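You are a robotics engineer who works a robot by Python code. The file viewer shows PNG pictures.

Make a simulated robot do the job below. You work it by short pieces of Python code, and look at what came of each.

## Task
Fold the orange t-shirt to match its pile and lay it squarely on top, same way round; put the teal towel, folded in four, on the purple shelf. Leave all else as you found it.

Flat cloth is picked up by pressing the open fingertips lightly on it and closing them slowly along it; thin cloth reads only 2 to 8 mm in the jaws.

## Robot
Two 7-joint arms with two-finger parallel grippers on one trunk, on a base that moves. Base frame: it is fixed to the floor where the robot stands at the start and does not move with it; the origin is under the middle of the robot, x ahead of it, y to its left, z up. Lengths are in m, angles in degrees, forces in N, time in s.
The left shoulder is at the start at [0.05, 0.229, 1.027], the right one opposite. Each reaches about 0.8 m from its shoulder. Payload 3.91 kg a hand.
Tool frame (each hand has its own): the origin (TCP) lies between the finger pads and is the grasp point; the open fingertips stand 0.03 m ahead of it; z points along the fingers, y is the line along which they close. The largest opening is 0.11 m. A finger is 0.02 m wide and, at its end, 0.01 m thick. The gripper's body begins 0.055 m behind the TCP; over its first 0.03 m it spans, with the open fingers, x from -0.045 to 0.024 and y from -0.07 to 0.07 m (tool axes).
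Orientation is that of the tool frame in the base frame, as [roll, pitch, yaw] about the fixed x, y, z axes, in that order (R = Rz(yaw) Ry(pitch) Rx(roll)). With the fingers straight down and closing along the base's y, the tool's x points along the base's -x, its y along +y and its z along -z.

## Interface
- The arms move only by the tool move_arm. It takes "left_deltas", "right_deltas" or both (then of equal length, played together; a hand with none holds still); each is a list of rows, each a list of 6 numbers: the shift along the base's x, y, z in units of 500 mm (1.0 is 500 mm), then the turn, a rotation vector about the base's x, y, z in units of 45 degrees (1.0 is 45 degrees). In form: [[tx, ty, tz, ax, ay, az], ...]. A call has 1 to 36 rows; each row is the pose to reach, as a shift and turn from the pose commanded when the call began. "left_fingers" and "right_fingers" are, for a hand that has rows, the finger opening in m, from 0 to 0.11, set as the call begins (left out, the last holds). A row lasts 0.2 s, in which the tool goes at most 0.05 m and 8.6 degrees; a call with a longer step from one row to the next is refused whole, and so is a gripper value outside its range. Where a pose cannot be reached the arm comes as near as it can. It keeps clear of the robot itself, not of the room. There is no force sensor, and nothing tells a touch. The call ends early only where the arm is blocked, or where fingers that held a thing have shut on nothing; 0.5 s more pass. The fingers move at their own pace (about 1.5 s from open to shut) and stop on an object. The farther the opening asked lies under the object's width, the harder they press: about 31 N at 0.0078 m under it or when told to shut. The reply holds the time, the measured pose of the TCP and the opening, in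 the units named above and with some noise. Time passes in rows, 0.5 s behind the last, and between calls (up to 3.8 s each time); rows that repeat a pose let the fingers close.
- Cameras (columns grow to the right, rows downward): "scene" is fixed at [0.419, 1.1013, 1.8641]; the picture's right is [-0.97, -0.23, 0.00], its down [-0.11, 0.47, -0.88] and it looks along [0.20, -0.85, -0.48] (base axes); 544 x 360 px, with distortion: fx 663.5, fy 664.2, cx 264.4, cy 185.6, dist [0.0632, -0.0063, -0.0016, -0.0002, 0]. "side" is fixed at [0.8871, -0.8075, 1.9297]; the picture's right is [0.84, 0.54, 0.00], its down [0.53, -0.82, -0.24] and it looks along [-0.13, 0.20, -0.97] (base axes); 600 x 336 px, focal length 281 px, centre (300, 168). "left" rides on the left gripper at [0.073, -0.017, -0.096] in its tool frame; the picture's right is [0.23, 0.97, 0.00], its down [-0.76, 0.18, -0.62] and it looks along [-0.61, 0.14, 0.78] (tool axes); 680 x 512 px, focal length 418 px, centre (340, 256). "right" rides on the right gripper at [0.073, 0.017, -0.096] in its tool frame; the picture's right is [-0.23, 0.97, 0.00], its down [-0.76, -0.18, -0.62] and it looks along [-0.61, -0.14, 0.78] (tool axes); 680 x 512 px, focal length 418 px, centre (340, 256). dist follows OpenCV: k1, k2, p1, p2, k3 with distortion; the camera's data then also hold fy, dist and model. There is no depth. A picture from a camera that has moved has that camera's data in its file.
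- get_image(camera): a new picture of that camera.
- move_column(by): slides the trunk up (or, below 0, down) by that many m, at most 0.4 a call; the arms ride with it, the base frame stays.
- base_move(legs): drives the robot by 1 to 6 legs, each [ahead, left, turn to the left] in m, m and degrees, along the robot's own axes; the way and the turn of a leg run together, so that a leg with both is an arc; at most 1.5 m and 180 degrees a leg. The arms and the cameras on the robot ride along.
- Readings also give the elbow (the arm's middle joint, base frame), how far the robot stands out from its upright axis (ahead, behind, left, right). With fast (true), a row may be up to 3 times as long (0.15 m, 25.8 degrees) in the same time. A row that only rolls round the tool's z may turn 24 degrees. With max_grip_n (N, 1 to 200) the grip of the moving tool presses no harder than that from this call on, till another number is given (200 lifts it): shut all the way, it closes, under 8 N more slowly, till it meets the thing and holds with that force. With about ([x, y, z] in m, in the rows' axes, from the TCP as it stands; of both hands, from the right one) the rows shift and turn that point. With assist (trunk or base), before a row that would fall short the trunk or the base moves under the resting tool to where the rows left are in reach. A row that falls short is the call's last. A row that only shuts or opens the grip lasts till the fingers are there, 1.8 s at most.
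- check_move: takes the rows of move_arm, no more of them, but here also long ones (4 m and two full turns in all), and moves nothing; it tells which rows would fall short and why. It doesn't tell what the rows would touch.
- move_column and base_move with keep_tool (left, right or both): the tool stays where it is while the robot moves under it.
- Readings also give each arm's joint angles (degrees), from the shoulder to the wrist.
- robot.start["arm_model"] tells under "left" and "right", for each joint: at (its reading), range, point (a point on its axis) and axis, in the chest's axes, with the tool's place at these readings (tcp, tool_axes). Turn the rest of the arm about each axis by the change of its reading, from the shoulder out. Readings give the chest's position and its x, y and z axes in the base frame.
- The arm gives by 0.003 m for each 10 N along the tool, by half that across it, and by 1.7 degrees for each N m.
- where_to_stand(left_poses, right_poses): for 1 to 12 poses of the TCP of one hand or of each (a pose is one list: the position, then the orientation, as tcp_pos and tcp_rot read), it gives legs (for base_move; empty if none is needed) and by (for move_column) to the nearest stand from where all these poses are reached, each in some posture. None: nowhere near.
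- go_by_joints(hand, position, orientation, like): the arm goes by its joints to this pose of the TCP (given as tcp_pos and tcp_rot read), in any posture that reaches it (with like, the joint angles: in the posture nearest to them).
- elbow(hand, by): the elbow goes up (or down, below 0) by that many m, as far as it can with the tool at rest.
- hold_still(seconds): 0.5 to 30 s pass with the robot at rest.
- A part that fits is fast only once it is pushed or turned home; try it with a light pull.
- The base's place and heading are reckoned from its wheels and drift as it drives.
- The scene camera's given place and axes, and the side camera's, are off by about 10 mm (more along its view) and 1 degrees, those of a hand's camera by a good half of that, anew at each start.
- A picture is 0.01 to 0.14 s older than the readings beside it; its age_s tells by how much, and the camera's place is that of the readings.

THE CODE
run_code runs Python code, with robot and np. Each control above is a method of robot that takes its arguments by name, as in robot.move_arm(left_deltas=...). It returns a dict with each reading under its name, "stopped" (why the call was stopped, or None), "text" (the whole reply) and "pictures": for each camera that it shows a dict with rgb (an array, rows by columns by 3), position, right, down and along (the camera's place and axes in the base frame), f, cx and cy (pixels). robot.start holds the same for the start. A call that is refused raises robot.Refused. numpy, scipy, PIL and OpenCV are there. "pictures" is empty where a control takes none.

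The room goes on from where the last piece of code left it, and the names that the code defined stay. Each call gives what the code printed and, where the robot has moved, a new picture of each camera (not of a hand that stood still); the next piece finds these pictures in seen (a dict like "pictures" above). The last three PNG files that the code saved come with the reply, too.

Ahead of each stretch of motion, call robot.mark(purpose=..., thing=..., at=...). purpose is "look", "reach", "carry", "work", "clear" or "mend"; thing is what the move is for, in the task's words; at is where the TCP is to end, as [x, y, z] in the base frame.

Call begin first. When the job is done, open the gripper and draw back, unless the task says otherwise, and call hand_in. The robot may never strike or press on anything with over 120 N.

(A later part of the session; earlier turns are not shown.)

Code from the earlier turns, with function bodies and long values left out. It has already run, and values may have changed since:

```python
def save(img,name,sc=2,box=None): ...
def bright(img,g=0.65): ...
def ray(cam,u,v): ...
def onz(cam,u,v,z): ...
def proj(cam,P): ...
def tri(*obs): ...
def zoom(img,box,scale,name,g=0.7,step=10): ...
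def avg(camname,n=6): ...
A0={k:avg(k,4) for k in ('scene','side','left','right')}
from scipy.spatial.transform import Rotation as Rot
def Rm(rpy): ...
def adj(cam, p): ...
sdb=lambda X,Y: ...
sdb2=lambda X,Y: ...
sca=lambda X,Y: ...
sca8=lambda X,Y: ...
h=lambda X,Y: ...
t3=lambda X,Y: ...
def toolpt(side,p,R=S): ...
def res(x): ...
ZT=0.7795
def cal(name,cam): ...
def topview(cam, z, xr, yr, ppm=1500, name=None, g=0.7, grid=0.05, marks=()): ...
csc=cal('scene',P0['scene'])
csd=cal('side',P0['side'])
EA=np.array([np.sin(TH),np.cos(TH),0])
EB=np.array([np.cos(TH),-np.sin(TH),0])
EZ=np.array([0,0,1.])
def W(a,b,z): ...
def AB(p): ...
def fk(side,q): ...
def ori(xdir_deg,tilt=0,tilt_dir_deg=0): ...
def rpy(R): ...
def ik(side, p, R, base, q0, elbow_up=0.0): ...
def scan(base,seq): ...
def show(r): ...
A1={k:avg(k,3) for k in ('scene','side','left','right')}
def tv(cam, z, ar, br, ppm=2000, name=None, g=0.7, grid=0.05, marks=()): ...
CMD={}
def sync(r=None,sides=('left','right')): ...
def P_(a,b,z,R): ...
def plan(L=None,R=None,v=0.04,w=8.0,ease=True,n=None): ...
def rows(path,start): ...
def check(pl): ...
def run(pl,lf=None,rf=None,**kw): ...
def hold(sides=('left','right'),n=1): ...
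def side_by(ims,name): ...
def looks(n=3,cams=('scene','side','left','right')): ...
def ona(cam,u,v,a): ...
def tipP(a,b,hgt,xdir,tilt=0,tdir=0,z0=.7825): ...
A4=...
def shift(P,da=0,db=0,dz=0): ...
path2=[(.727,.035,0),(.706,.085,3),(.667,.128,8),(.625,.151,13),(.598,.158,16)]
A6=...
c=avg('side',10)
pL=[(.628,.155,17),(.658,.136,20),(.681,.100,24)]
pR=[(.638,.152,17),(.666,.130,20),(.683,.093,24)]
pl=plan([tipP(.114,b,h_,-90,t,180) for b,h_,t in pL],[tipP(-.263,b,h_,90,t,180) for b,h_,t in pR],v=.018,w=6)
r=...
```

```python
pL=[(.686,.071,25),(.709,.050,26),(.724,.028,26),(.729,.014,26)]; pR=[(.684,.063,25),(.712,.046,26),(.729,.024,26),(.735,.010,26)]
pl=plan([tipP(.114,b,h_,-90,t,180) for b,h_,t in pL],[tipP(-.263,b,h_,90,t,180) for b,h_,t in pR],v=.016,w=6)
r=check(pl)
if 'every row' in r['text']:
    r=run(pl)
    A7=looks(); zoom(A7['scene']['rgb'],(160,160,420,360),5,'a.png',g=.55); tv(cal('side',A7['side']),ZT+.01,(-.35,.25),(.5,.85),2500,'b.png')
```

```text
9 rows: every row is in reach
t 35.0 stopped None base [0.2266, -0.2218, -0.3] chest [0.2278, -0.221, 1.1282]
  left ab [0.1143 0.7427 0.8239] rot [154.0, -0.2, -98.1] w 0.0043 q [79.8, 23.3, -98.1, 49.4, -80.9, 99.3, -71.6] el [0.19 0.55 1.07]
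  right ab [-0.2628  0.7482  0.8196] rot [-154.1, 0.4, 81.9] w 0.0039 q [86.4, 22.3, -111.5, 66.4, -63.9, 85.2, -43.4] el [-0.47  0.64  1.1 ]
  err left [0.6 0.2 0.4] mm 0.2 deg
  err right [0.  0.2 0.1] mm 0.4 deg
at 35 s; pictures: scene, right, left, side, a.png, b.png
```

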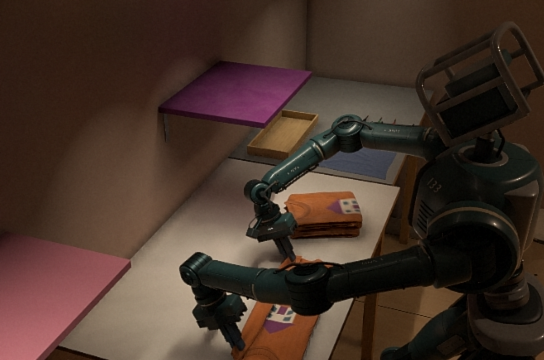

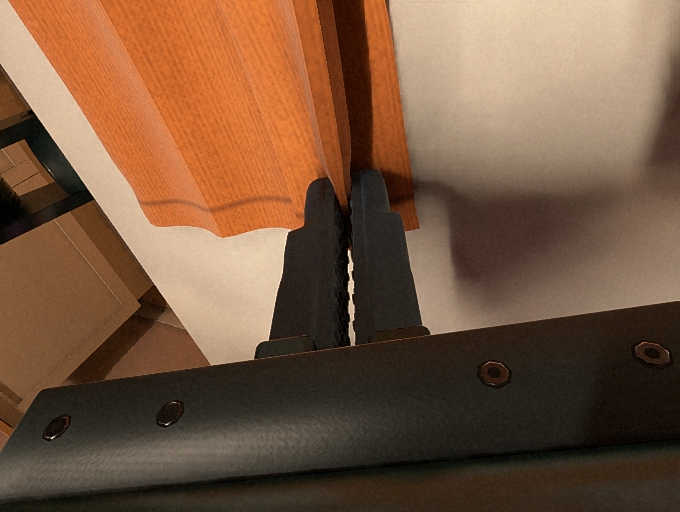

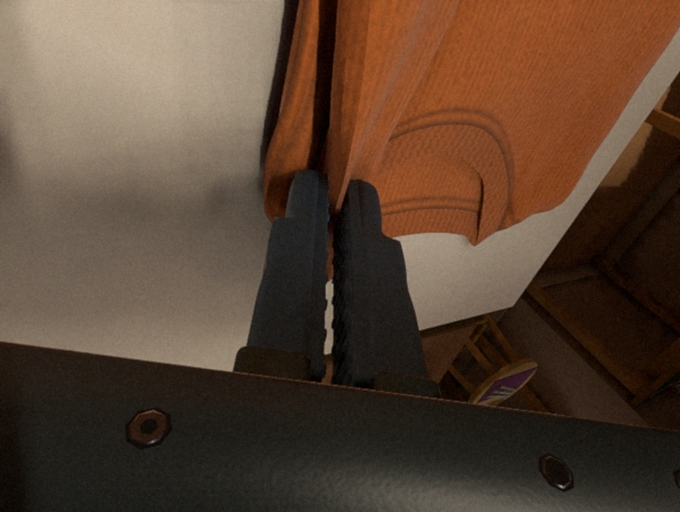

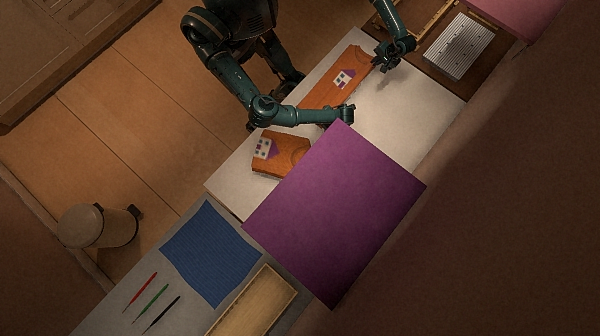

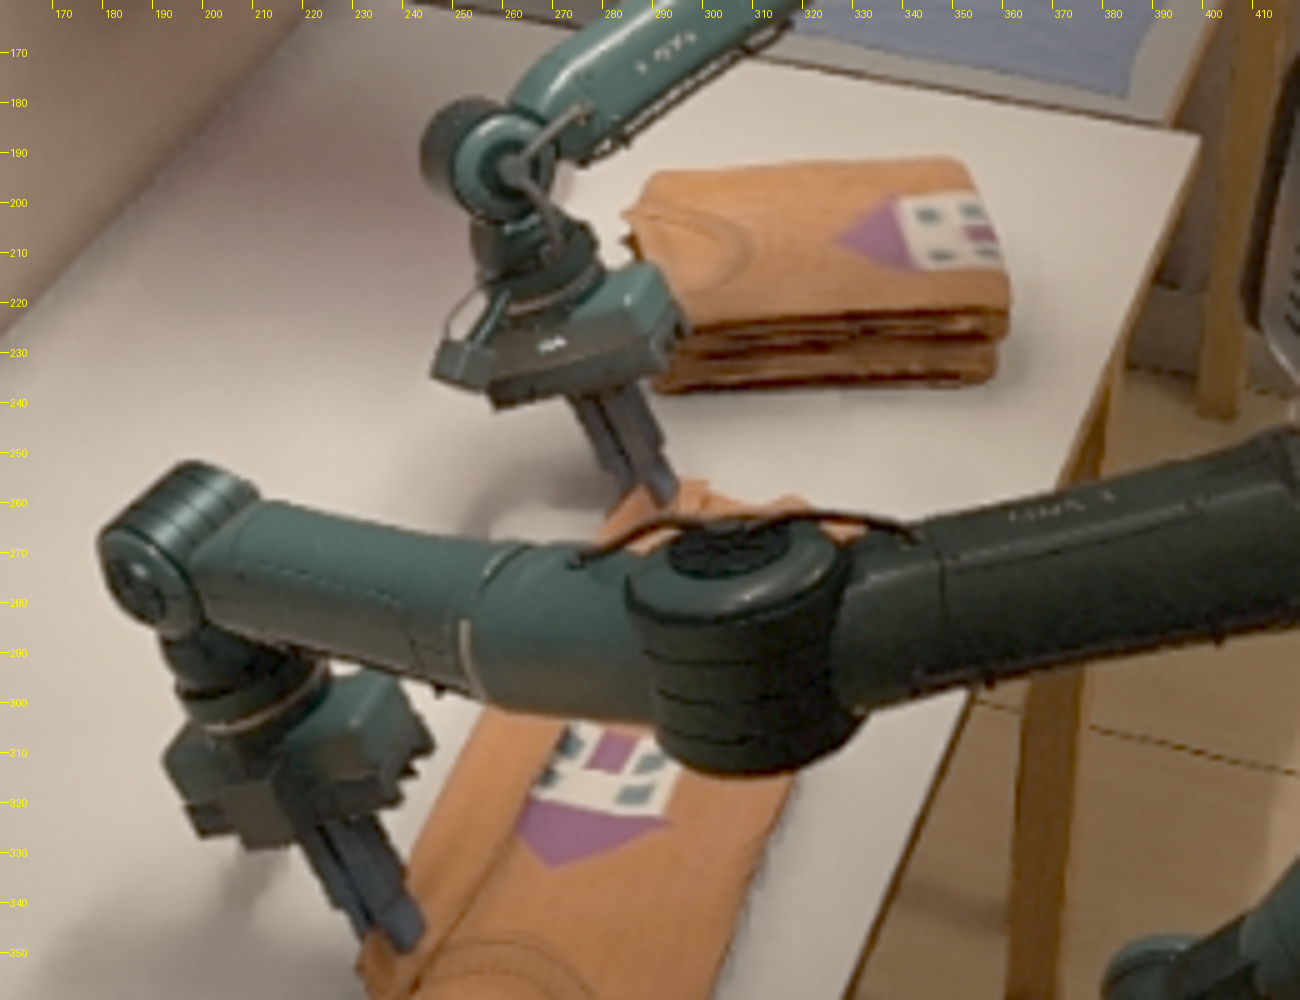

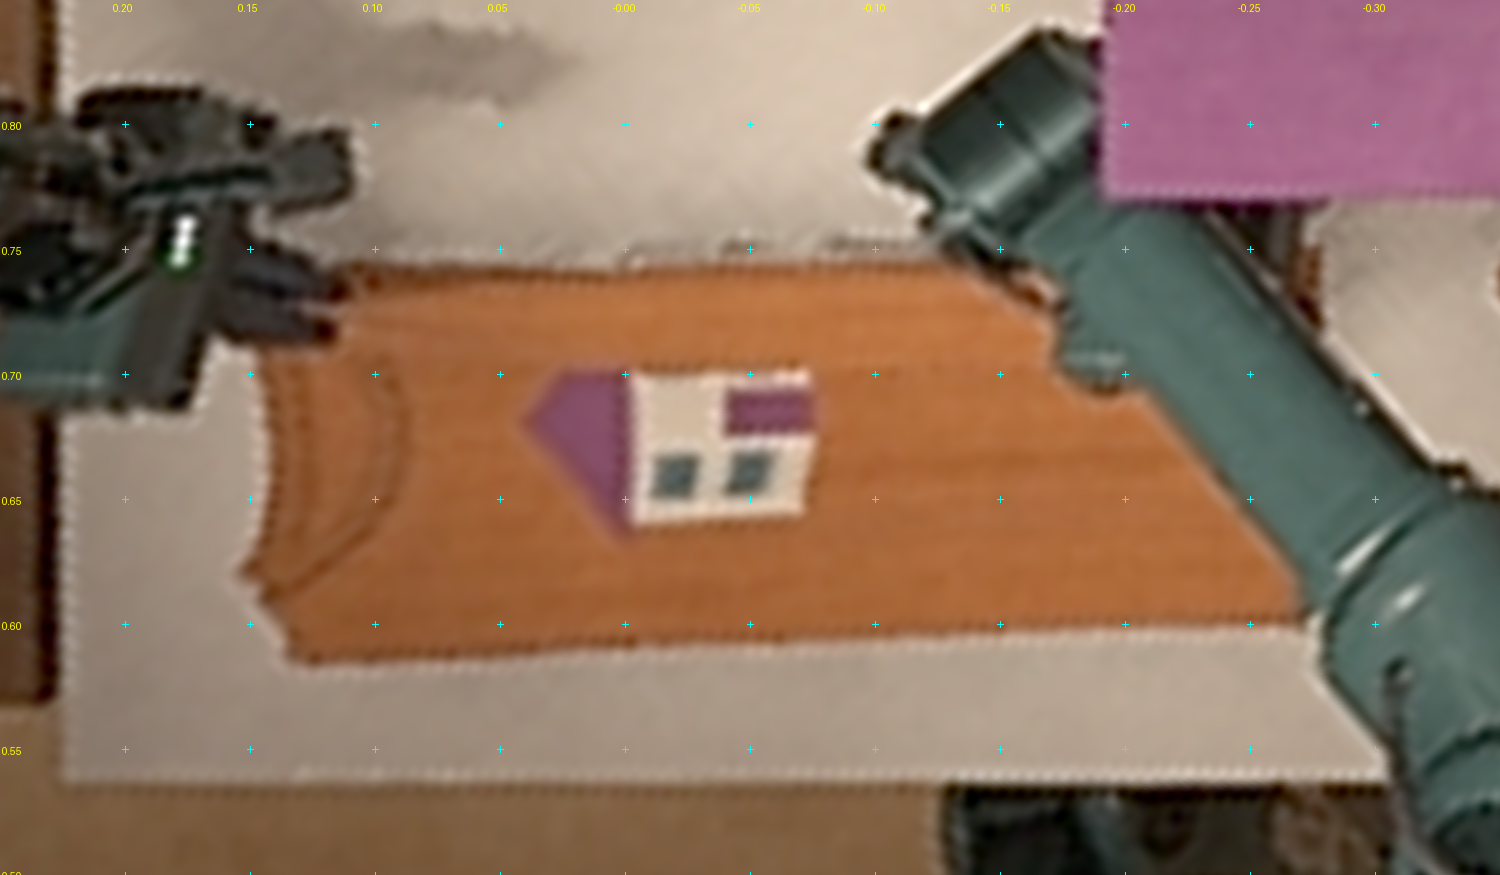

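```python
pl=plan([tipP(.114,.746,.014,-90,26,180)],[tipP(-.263,.757,.011,90,26,180)],v=.01,w=6)
r=run(pl)
A7=looks(); zoom(A7['scene']['rgb'],(160,160,420,360),5,'a.png',g=.55); tv(cal('side',A7['side']),ZT+.01,(-.35,.25),(.5,.85),2500,'b.png')
```

```text
t 36.3 stopped None base [0.2266, -0.2218, -0.3] chest [0.2278, -0.2209, 1.1282]
  left ab [0.1143 0.7594 0.8239] rot [154.0, -0.2, -98.2] w 0.0043 q [79.6, 18.5, -98.2, 40.0, -81.2, 100.3, -76.3] el [0.17 0.56 1.07]
  right ab [-0.2633  0.7708  0.8211] rot [-153.7, 0.1, 81.9] w 0.0039 q [85.3, 19.1, -110.7, 57.5, -63.1, 88.2, -48.3] el [-0.45  0.64  1.1 ]
  err left [0.3 0.2 0.4] mm 0.2 deg
  err right [ 0.6 -0.4  0.6] mm 0.3 deg
at 36 s; pictures: scene, right, left, side, a.png, b.png
```

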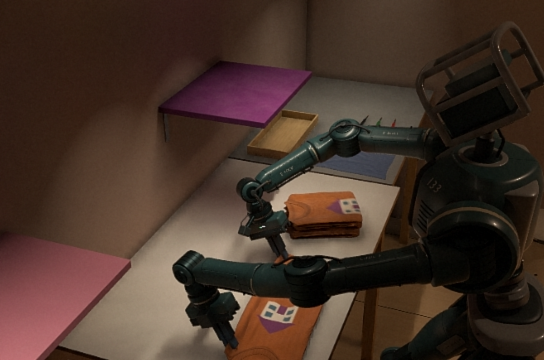

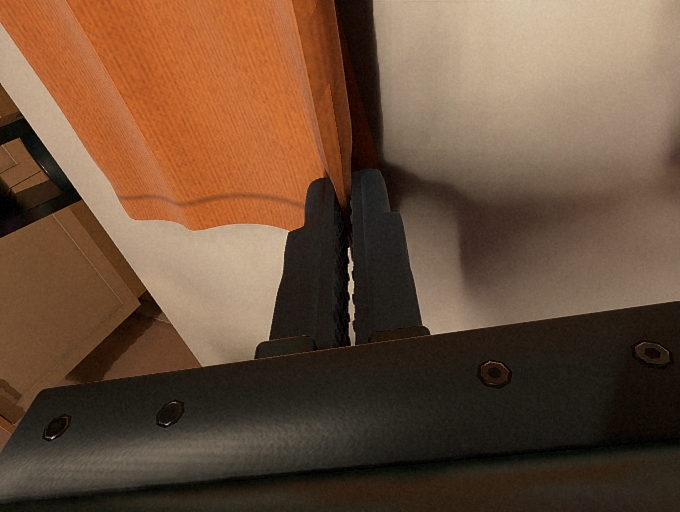

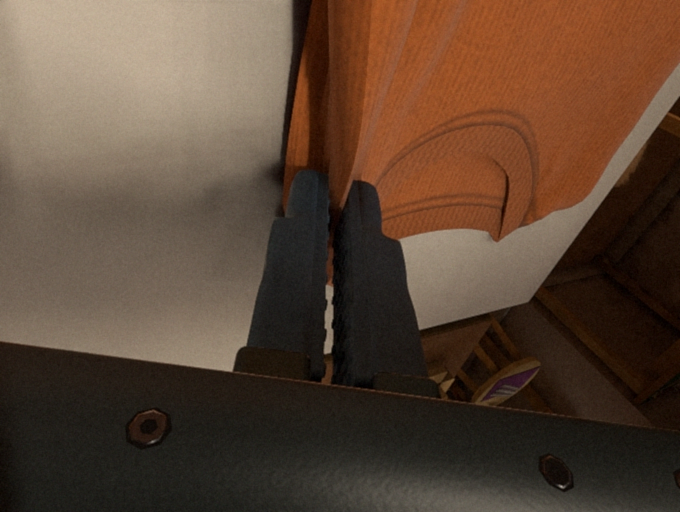

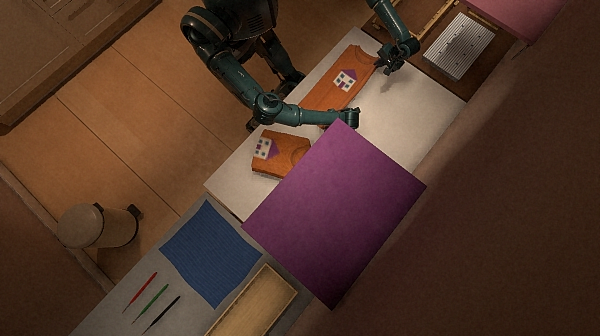

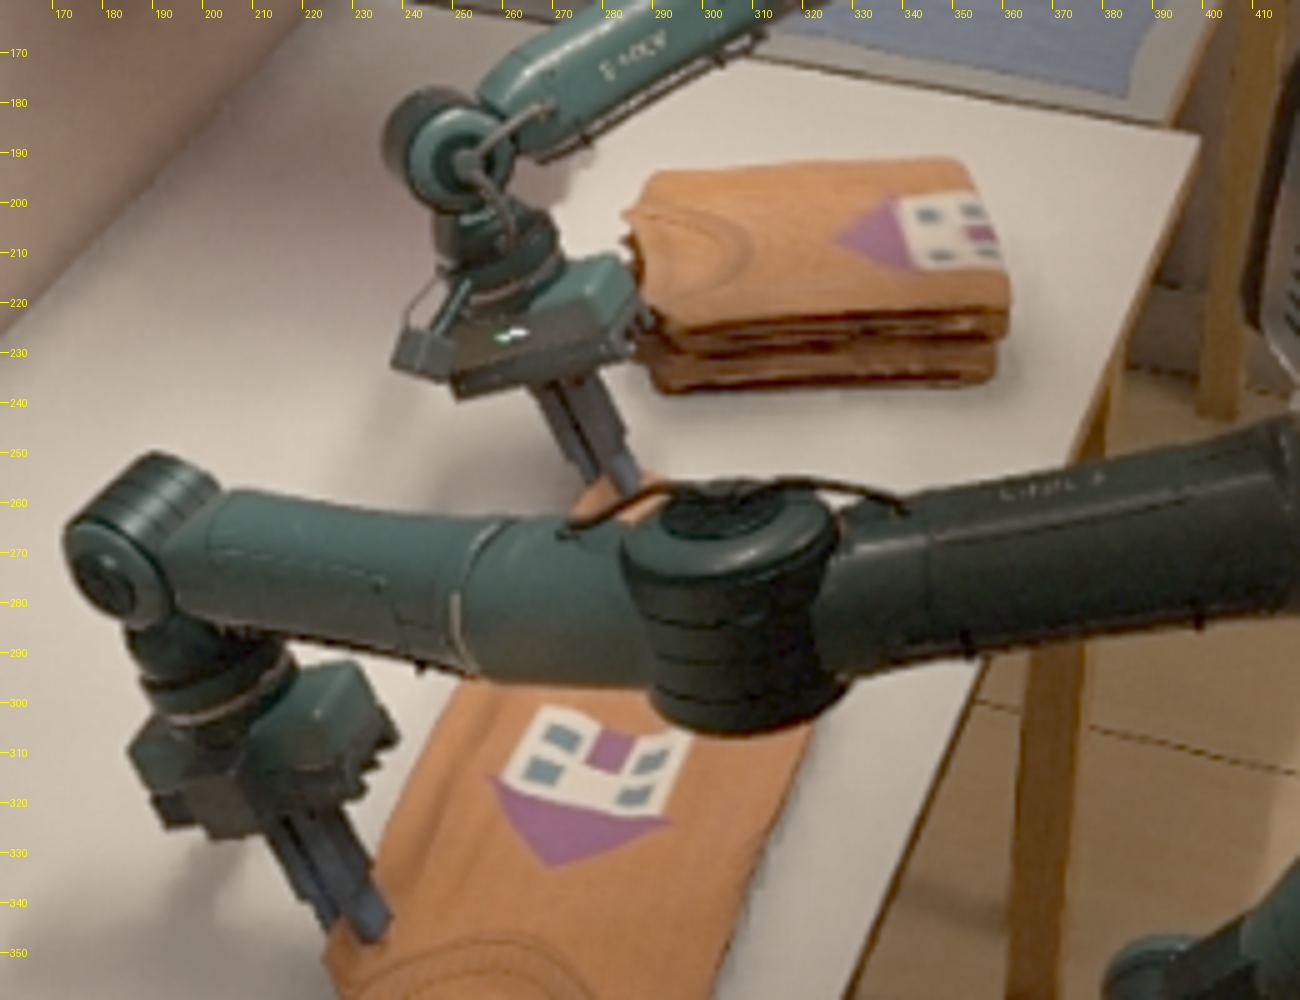

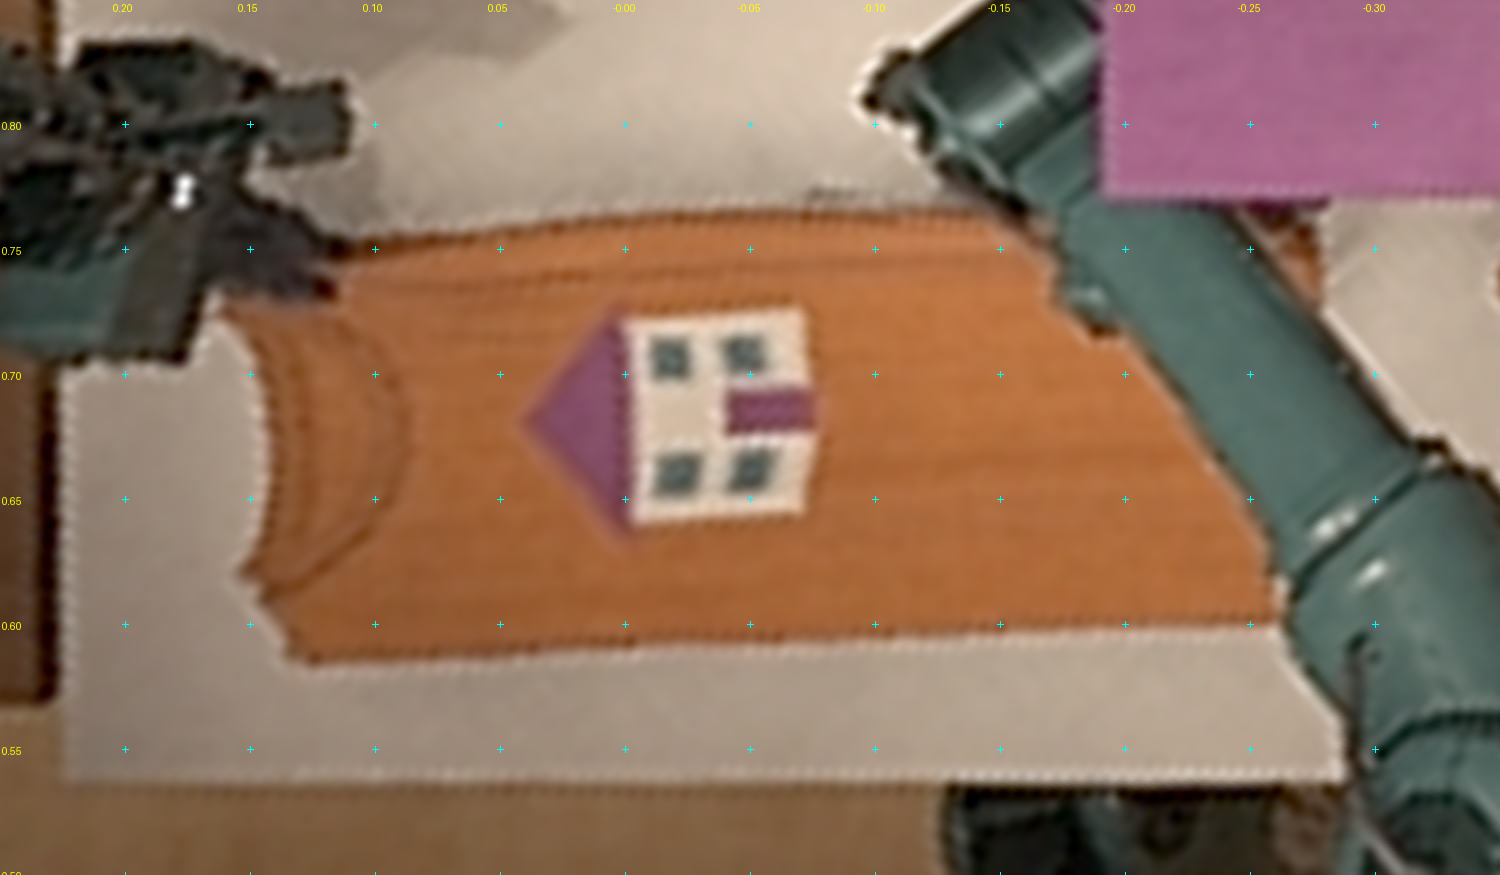

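```python
rb=lambda X_,Y_:(X_/2.4,Y_/2.4)
c1=cal('right',A1['right'])
pts={'near_left':(590,118),'near_right':(78,465),'far_left':(985,682),'far_right':(538,856),'neckL':(910,758),'neckR':(668,848),'w_ll':(397,268),'w_lr':(252,367),'w_ul':(480,362),'w_ur':(338,445),'roof':(562,577)}
for z in(.836,):
    PP={n:AB(onz(c1,*rb(*uv),z)) for n,uv in pts.items()}
    for n in PP: print(n,PP[n])
tv(c1,.836,(-.66,-.3),(.53,.89),2200,'a.png'); 
side_by([tv(c1,.836,(-.66,-.3),(.53,.89),1500),tv(cal('side',A0['side']),.836,(-.66,-.3),(.53,.89),1500),tv(cal('scene',A4['scene']),.836,(-.66,-.3),(.53,.89),1500)],'a.png')
def hand3(mid,udeg,half,side,xin,vt,ft):
    """tip pose of one hand on a cross line; udeg: collar direction; vt: outward lean; ft: forward tilt"""
    d=lambda t:np.cos(np.radians(t))*EB+np.sin(np.radians(t))*EA
    sg=1 if side=='left' else -1
    R=ori(udeg+xin,vt,udeg-90*sg)
    R=Rot.from_rotvec(np.cross(-EZ,d(udeg))*np.radians(ft)).as_matrix()@R
    tip=W(*mid)+sg*half*d(udeg+90)
    return (tip-.03*R[:,2],R)
def boxpts(P):
    g=[]
    for (x0,x1,y0,y1,z0,z1) in((-.045,.024,-.07,.07,-.095,-.055),(-.05,.04,-.04,.04,-.16,-.085),(.06,.095,-.032,.032,-.118,-.085),(-.05,.05,-.05,.05,-.23,-.15)):
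        g+=[[x,y,z] for x in np.linspace(x0,x1,4) for y in np.linspace(y0,y1,5) for z in np.linspace(z0,z1,4)]
    return np.array(g)@P[1].T+P[0]
from scipy.spatial.distance import cdist
def shelfgap(P):
    q=boxpts(P); q=np.stack([q@EA,q@EB,q[:,2]],1); lo=np.array([-.767,.84,1.125]);hi=np.array([-.344,1.16,1.148])
    return np.linalg.norm(np.maximum(0,np.maximum(lo-q,q-hi)),axis=1).min()
def scan2(seq,q):
    q=dict(q)
    for name,base,Lp,Rp in seq:
        print(name,'hand gap %.3f'%cdist(boxpts(Lp),boxpts(Rp)).min(),'shelf %.3f %.3f'%(shelfgap(Lp),shelfgap(Rp)))
        for s,P in(('left',Lp),('right',Rp)):
            q[s],e,el,wr=ik(s,P[0],P[1],base,q[s]); print('   %-5s'%s,np.round(q[s]).astype(int),'err %.1f'%e,'el',el.round(2),'wr',wr.round(2))
b0=(.228,-.221,.3,1.127); p=W(-.56,.17,0); b1=(p[0],p[1],.3,1.127)
for xl in(-90,90):
    print('=== left x',xl)
    vl,vr=(20,8) if xl==-90 else (8,5)
    f=lambda mid,u,ft:(hand3(mid,u,.065,'left',xl,vl,ft),hand3(mid,u,.065,'right',-90,vr,ft))
    seq=[('pinch',b0,*f((-.068,.68,.785),92,0)),('up',b0,*f((-.068,.68,1.02),92,0)),('mid',b0,*f((-.08,.72,1.06),60,22)),('turned',b0,*f((-.107,.776,1.08),26.5,45)),
     ('moved',b1,*f((-.48,.69,1.08),26.5,45)),('touch',b1,*f((-.44,.795,1.05),26.5,45)),('half',b1,*f((-.49,.70,.96),26.5,45)),('end',b1,*f((-.515,.64,.85),26.5,45))]
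    scan2(seq,{'left':np.array([73,36,-105,127,-142,79,93 if xl==-90 else -87.]),'right':np.array([78,-5,-98,57,-96,78,71.])})
```

```text
near_left [-0.447   0.5815  0.836 ]
near_right [-0.5964  0.6514  0.836 ]
far_left [-0.3621  0.7467  0.836 ]
far_right [-0.5191  0.8179  0.836 ]
neckL [-0.3857  0.7784  0.836 ]
neckR [-0.4721  0.8174  0.836 ]
w_ll [-0.4973  0.6086  0.836 ]
w_lr [-0.5402  0.629   0.836 ]
w_ul [-0.4852  0.6322  0.836 ]
w_ur [-0.5276  0.6513  0.836 ]
roof [-0.481   0.6969  0.836 ]
=== left x -90
pinch hand gap 0.050 shelf 0.349 0.248
   left  [  78   29 -107  124 -132   79   97] err 0.0 el [0.22 0.52 1.06] wr [-0.07  0.54  0.99]
   right [ 79  -4 -97  51 -87  82  62] err 0.0 el [-0.32  0.63  1.07] wr [-0.06  0.78  1.  ]
up hand gap 0.050 shelf 0.300 0.216
   left  [120  31 -98 127 -85  81  89] err 0.0 el [0.22 0.49 1.26] wr [-0.07  0.54  1.23]
   right [ 109   -4 -101   53  -61   95   62] err 0.0 el [-0.32  0.62  1.22] wr [-0.06  0.78  1.24]
mid hand gap 0.050 shelf 0.267 0.108
   left  [ 125   29 -100  121  -89   84   48] err 0.0 el [0.21 0.48 1.29] wr [-0.08  0.56  1.25]
   right [108  23 -91  81 -70  75  96] err 0.0 el [-0.47  0.63  1.22] wr [-0.2   0.76  1.26]
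turned hand gap 0.050 shelf 0.262 0.068
   left  [ 115   34  -97  120 -116   76   12] err 0.0 el [0.24 0.49 1.24] wr [-0.05  0.58  1.23]
   right [ 103   39  -85  109 -108   65  145] err 0.0 el [-0.55  0.61  1.18] wr [-0.26  0.68  1.23]
moved hand gap 0.050 shelf 0.198 0.118
   left  [ 115   34  -97  120 -116   76   11] err 0.0 el [-0.13  0.4   1.24] wr [-0.42  0.5   1.23]
   right [  94   38  -75  109 -112   72  142] err 0.0 el [-0.92  0.53  1.15] wr [-0.63  0.59  1.23]
touch hand gap 0.050 shelf 0.089 0.010
   left  [ 103   33  -95  100 -122   66   -5] err 0.0 el [-0.14  0.42  1.19] wr [-0.38  0.6   1.2 ]
   right [  93   25  -81   81 -110   60  128] err 0.0 el [-0.85  0.55  1.15] wr [-0.59  0.7   1.2 ]
half hand gap 0.050 shelf 0.191 0.117
   left  [  99   31 -104  120 -137   74   20] err 0.0 el [-0.14  0.43  1.17] wr [-0.43  0.51  1.11]
   right [  66   38  -63  111 -132   70  136] err 0.0 el [-0.92  0.51  1.03] wr [-0.64  0.6   1.11]
end hand gap 0.050 shelf 0.293 0.232
   left  [  89   23 -117  125 -156   80   39] err 0.0 el [-0.18  0.46  1.11] wr [-0.45  0.45  1.  ]
   right [  33   38  -49  121 -151   69  130] err 0.0 el [-0.93  0.43  0.92] wr [-0.67  0.54  1.  ]
=== left x 90
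pinch hand gap 0.057 shelf 0.316 0.247
   left  [  82   28 -106  116 -114   75  -93] err 0.0 el [0.21 0.53 1.08] wr [-0.07  0.58  1.  ]
   right [ 79  -2 -98  56 -90  80  65] err 0.0 el [-0.33  0.63  1.07] wr [-0.06  0.76  1.  ]
up hand gap 0.057 shelf 0.280 0.217
   left  [ 118   29  -98  117  -73   83 -100] err 0.0 el [0.22 0.5  1.26] wr [-0.07  0.58  1.24]
   right [ 109   -2 -101   57  -63   93   64] err 0.0 el [-0.33  0.62  1.23] wr [-0.06  0.76  1.24]
mid hand gap 0.057 shelf 0.277 0.111
   left  [ 127   22 -103  110  -79   90 -136] err 0.0 el [0.18 0.49 1.3 ] wr [-0.1   0.6   1.26]
   right [108  23 -92  83 -72  75  99] err 0.0 el [-0.46  0.63  1.22] wr [-0.19  0.75  1.26]
turned hand gap 0.057 shelf 0.273 0.075
   left  [ 128   23 -110  114 -105   77 -163] err 0.0 el [0.18 0.49 1.3 ] wr [-0.09  0.6   1.23]
   right [  95   37  -76  110 -114   74  145] err 0.0 el [-0.54  0.62  1.16] wr [-0.25  0.67  1.24]
moved hand gap 0.057 shelf 0.183 0.122
   left  [ 128   23 -110  114 -105   77 -163] err 0.0 el [-0.19  0.4   1.3 ] wr [-0.46  0.51  1.23]
   right [  95   37  -76  109 -114   74  145] err 0.0 el [-0.91  0.53  1.16] wr [-0.62  0.59  1.24]
touch hand gap 0.057 shelf 0.074 0.014
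   left  [ 132   13 -132   94  -99   52 -172] err 0.0 el [-0.23  0.41  1.32] wr [-0.42  0.61  1.2 ]
   right [  94   24  -82   81 -113   63  131] err 0.0 el [-0.85  0.56  1.15] wr [-0.58  0.69  1.21]
half hand gap 0.057 shelf 0.175 0.120
   left  [ 117   16 -120  114 -121   73 -148] err 0.0 el [-0.22  0.45  1.25] wr [-0.47  0.52  1.11]
   right [  70   37  -68  112 -133   72  141] err 0.0 el [-0.92  0.52  1.04] wr [-0.63  0.6   1.12]
end hand gap 0.057 shelf 0.279 0.234
   left  [ 103    7 -126  119 -136   81 -130] err 0.0 el [-0.26  0.48  1.18] wr [-0.5   0.46  1.  ]
   right [  37   38  -54  121 -155   71  135] err 0.0 el [-0.93  0.44  0.93] wr [-0.66  0.54  1.01]
at 36 s; pictures: a.png
```

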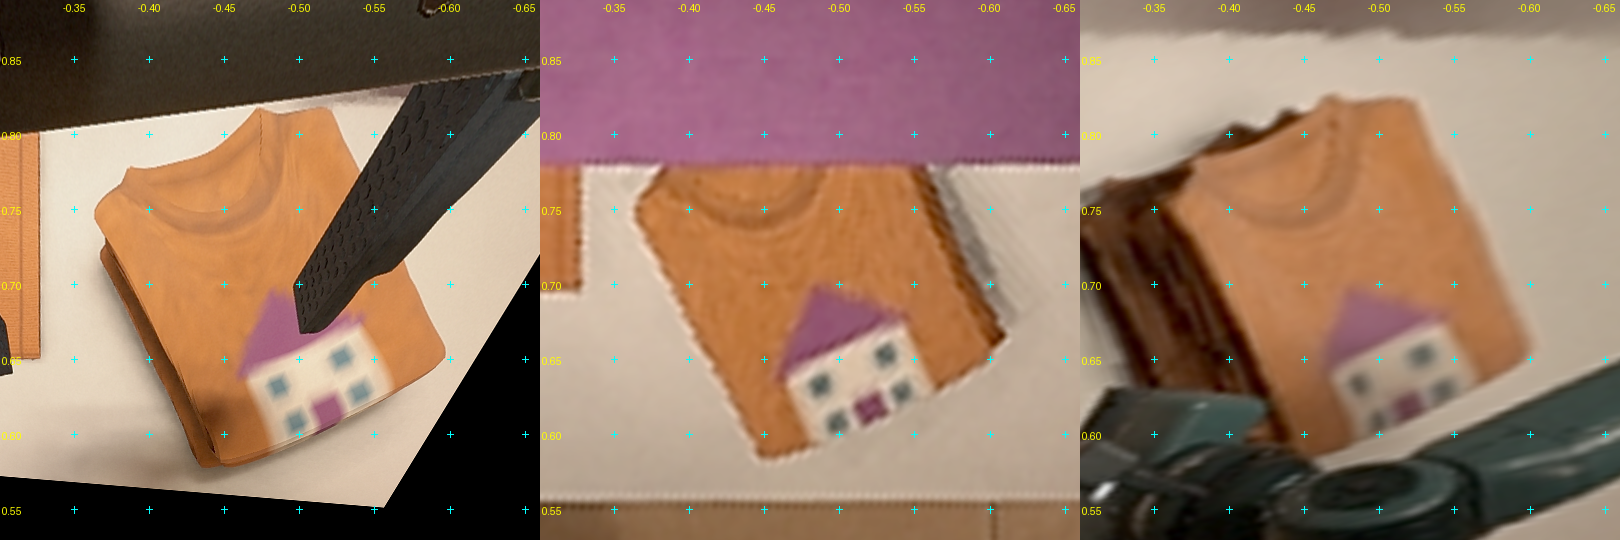

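```python
robot.mark(purpose='clear',thing='orange t-shirt',at=W(.114,.77,.87).tolist())
L0,R0=CMD['left'],CMD['right']
pl={'left':[shift(L0,0,0,.003),shift(L0,0,0,.007),shift(L0,0,.001,.010)],'right':[shift(R0,0,0,.003),shift(R0,0,0,.007),shift(R0,0,.001,.010)]}
r=run(pl,.04,.04)
def both(mid,u,ft,half=.065,vl=20,vr=6): return hand3(mid,u,half,'left',-90,vl,ft),hand3(mid,u,half,'right',-90,vr,ft)
Lh,Rh=both((-.068,.681,.83),92,0)
pl=plan([tipP(.114,.752,.065,-90,18,180),tipP(.05,.65,.085,-50,5,0),Lh],[tipP(-.263,.764,.062,90,20,180),tipP(-.19,.765,.085,48,12,180),Rh],v=.035)
print([round(cdist(boxpts(a),boxpts(b)).min(),3) for a,b in zip(pl['left'],pl['right'])],min(shelfgap(b) for b in pl['right']))
r=check(pl)
if 'every row' in r['text']:
    robot.mark(purpose='reach',thing='orange t-shirt',at=Lh[0].tolist())
    r=run(pl,.05,.05)
    A8=looks(); zoom(A8['scene']['rgb'],(160,160,420,360),5,'a.png',g=.55); tv(cal('side',A8['side']),ZT+.01,(-.35,.25),(.5,.85),2500,'b.png')
    side_by([tv(cal('left',A8['left']),ZT+.01,(-.25,.12),(.53,.85),2100),tv(cal('right',A8['right']),ZT+.01,(-.25,.12),(.53,.85),2100)],'c.png')
```

```text
t 37.4 stopped None base [0.2266, -0.2218, -0.3] chest [0.2279, -0.2209, 1.1282]
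  left ab [0.1146 0.7601 0.8334] rot [154.0, -0.2, -98.2] w 0.0404 q [80.5, 18.9, -98.0, 40.9, -81.0, 101.2, -75.8] el [0.17 0.56 1.08]
  right ab [-0.2628  0.7716  0.8306] rot [-153.7, 0.1, 81.9] w 0.0399 q [86.2, 19.4, -110.4, 58.0, -62.9, 89.0, -47.9] el [-0.45  0.64  1.1 ]
  err left [ 0.1  0.6 -0.1] mm 0.2 deg
  err right [0.5 0.2 0.1] mm 0.3 deg
[np.float64(0.187), np.float64(0.187), np.float64(0.18), np.float64(0.166), np.float64(0.152), np.float64(0.142), np.float64(0.131), np.float64(0.113), np.float64(0.099), np.float64(0.081), np.float64(0.055), np.float64(0.039), np.float64(0.034), np.float64(0.037), np.float64(0.043), np.float64(0.045)] 0.041832564229303267
16 rows: every row is in reach
t 41.1 stopped None base [0.2266, -0.2218, -0.3] chest [0.2277, -0.2211, 1.1271]
  left ab [-0.0709  0.6061  0.8584] rot [179.8, -20.1, -6.2] w 0.0504 q [77.4, 31.3, -97.3, 127.8, -127.2, 86.5, 93.2] el [0.23 0.52 1.06]
  right ab [-0.0655  0.7492  0.8597] rot [-179.7, 6.2, -6.3] w 0.0499 q [96.0, -6.3, -119.4, 56.6, -61.2, 71.6, 61.1] el [-0.31  0.63  1.15]
  err left [ 0.2 -0.3  0.2] mm 0.3 deg
  err right [ 0.2  0.1 -0.1] mm 0.4 deg
at 41 s; pictures: scene, right, left, side, a.png, b.png, c.png
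```

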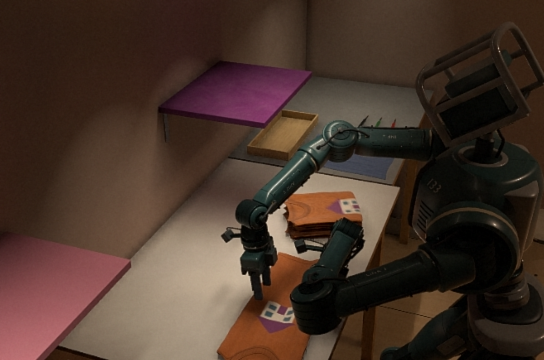

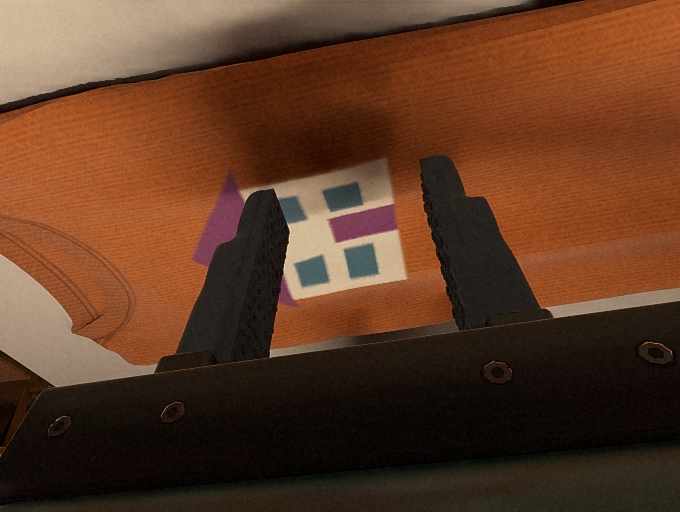

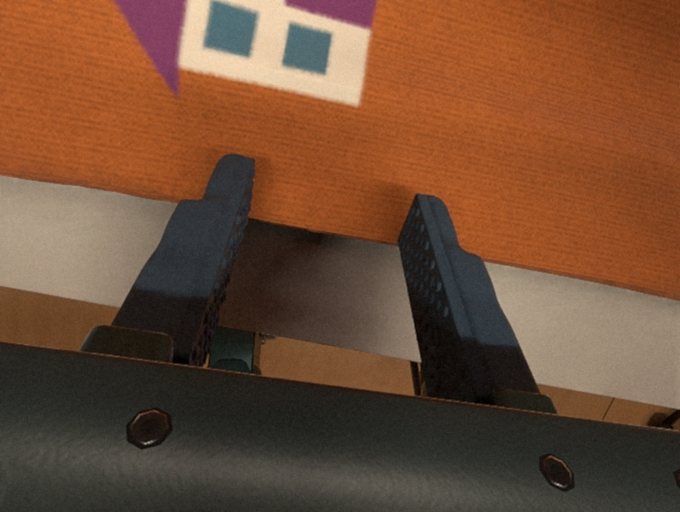

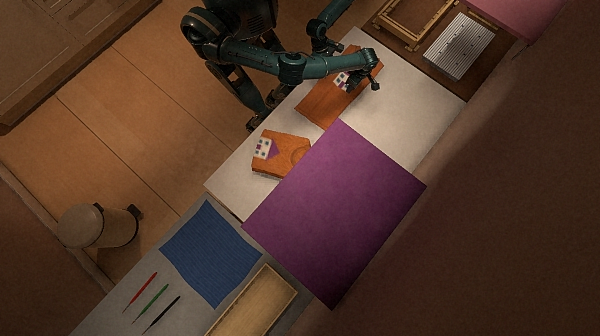

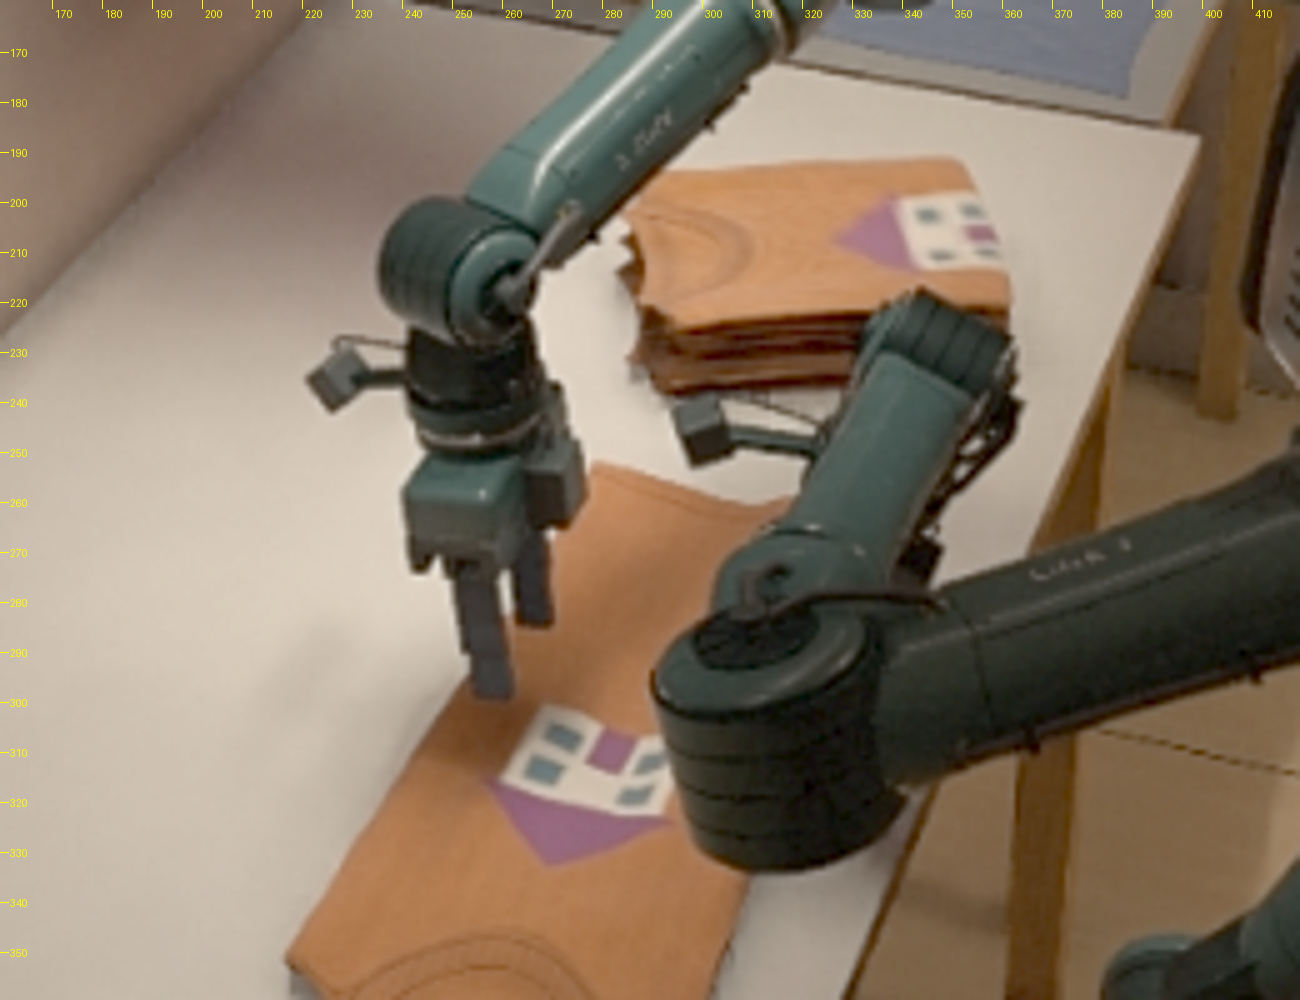

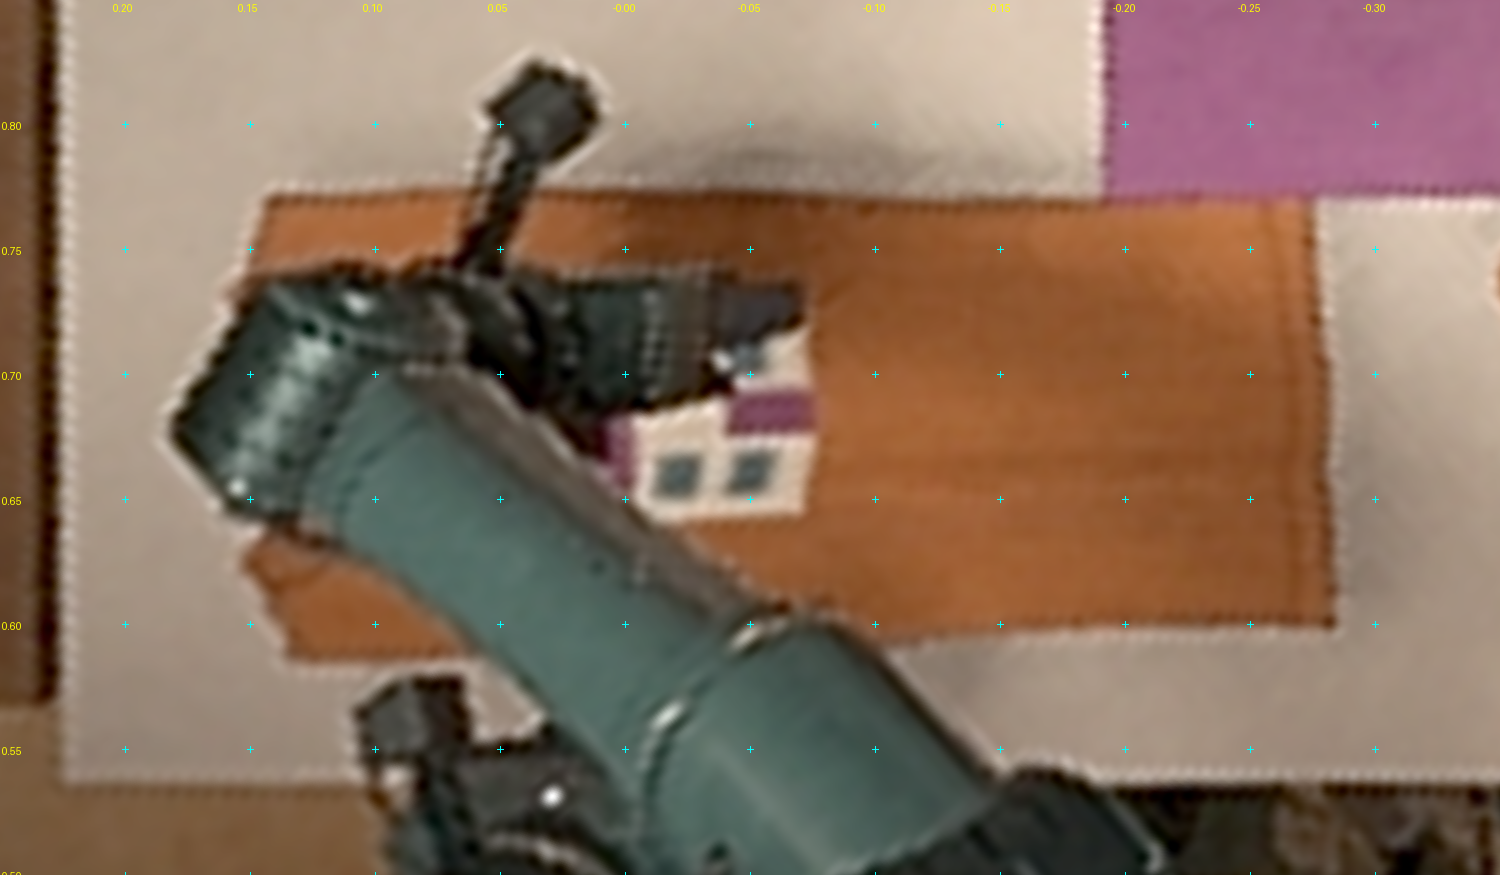

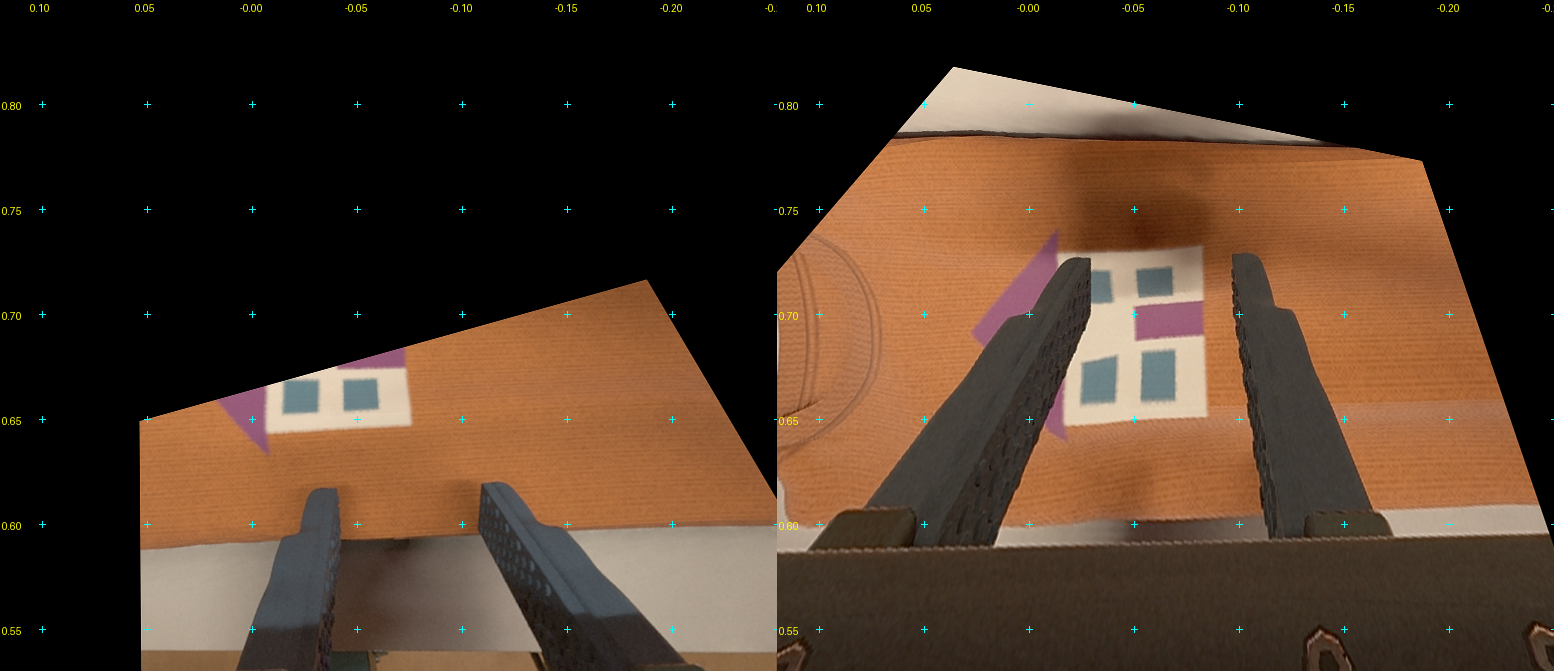

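```python
def hp(side,a,b,z,u=92,ft=0,vt=None): 
    return hand3((a,b,z),u,0,side,-90,(20 if side=='left' else 6) if vt is None else vt,ft)
pl=plan([hp('left',-.064,.617,.787)],[hp('right',-.072,.759,.7855)],v=.014)
r=run(pl)
```

```text
t 42.5 stopped None base [0.2266, -0.2218, -0.3] chest [0.2272, -0.2211, 1.1272]
  left ab [-0.0639  0.6071  0.8163] rot [179.7, -20.1, -6.2] w 0.0504 q [72.7, 32.4, -100.9, 124.7, -133.9, 82.3, 92.2] el [0.23 0.51 1.04]
  right ab [-0.0719  0.7622  0.8165] rot [-179.7, 6.1, -6.1] w 0.0498 q [90.0, -7.8, -121.1, 49.7, -62.9, 69.8, 56.8] el [-0.31  0.63  1.12]
  err left [0.4 0.4 1.1] mm 0.4 deg
  err right [ 0.  -0.   1.2] mm 0.3 deg
at 43 s; pictures: scene, right, left, side
```

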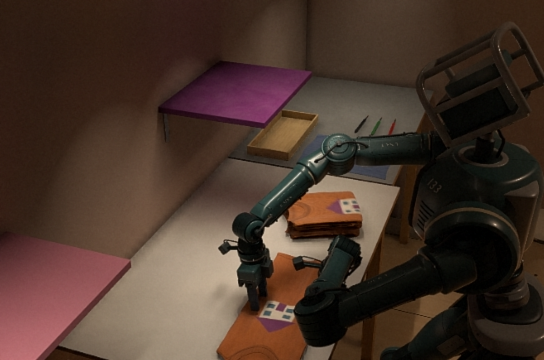

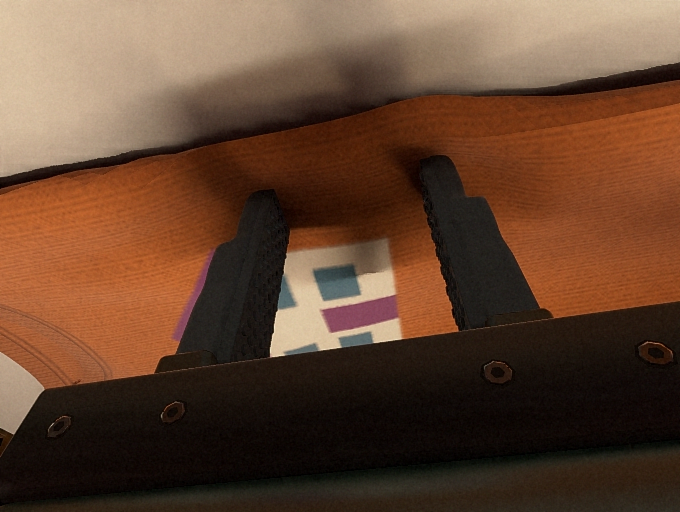

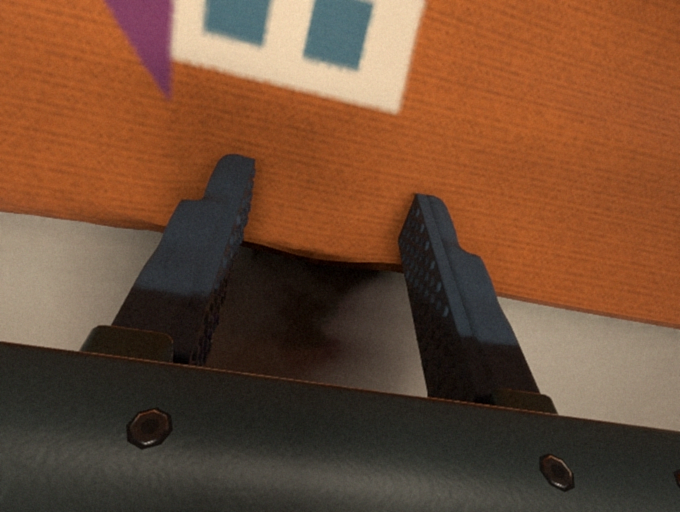

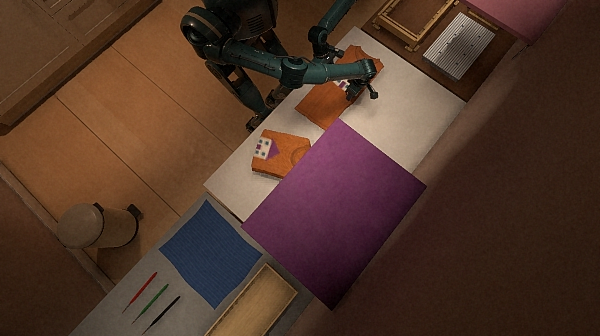

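```python
robot.mark(purpose='work',thing='orange t-shirt',at=CMD['left'][0].tolist())
L0,R0=shift(CMD['left'],0,0,-.001),shift(CMD['right'],0,0,-.001)
r=run({'left':[L0]*5,'right':[R0]*5},0.,0.)
```

```text
t 44.0 stopped None base [0.2266, -0.2219, -0.3] chest [0.2274, -0.2213, 1.1277]
  left ab [-0.0652  0.6068  0.8164] rot [179.8, -20.3, -6.2] w 0.0073 q [73.2, 32.0, -101.7, 124.7, -134.1, 82.0, 92.8] el [0.23 0.51 1.05]
  right ab [-0.0717  0.7629  0.8167] rot [-179.9, 6.2, -6.3] w 0.0067 q [89.7, -8.2, -121.1, 48.9, -62.9, 70.2, 56.7] el [-0.31  0.63  1.12]
  err left [-0.1 -0.8  2.2] mm 0.4 deg
  err right [0.8 0.1 2.4] mm 0.3 deg
at 44 s; pictures: scene, right, left, side
```

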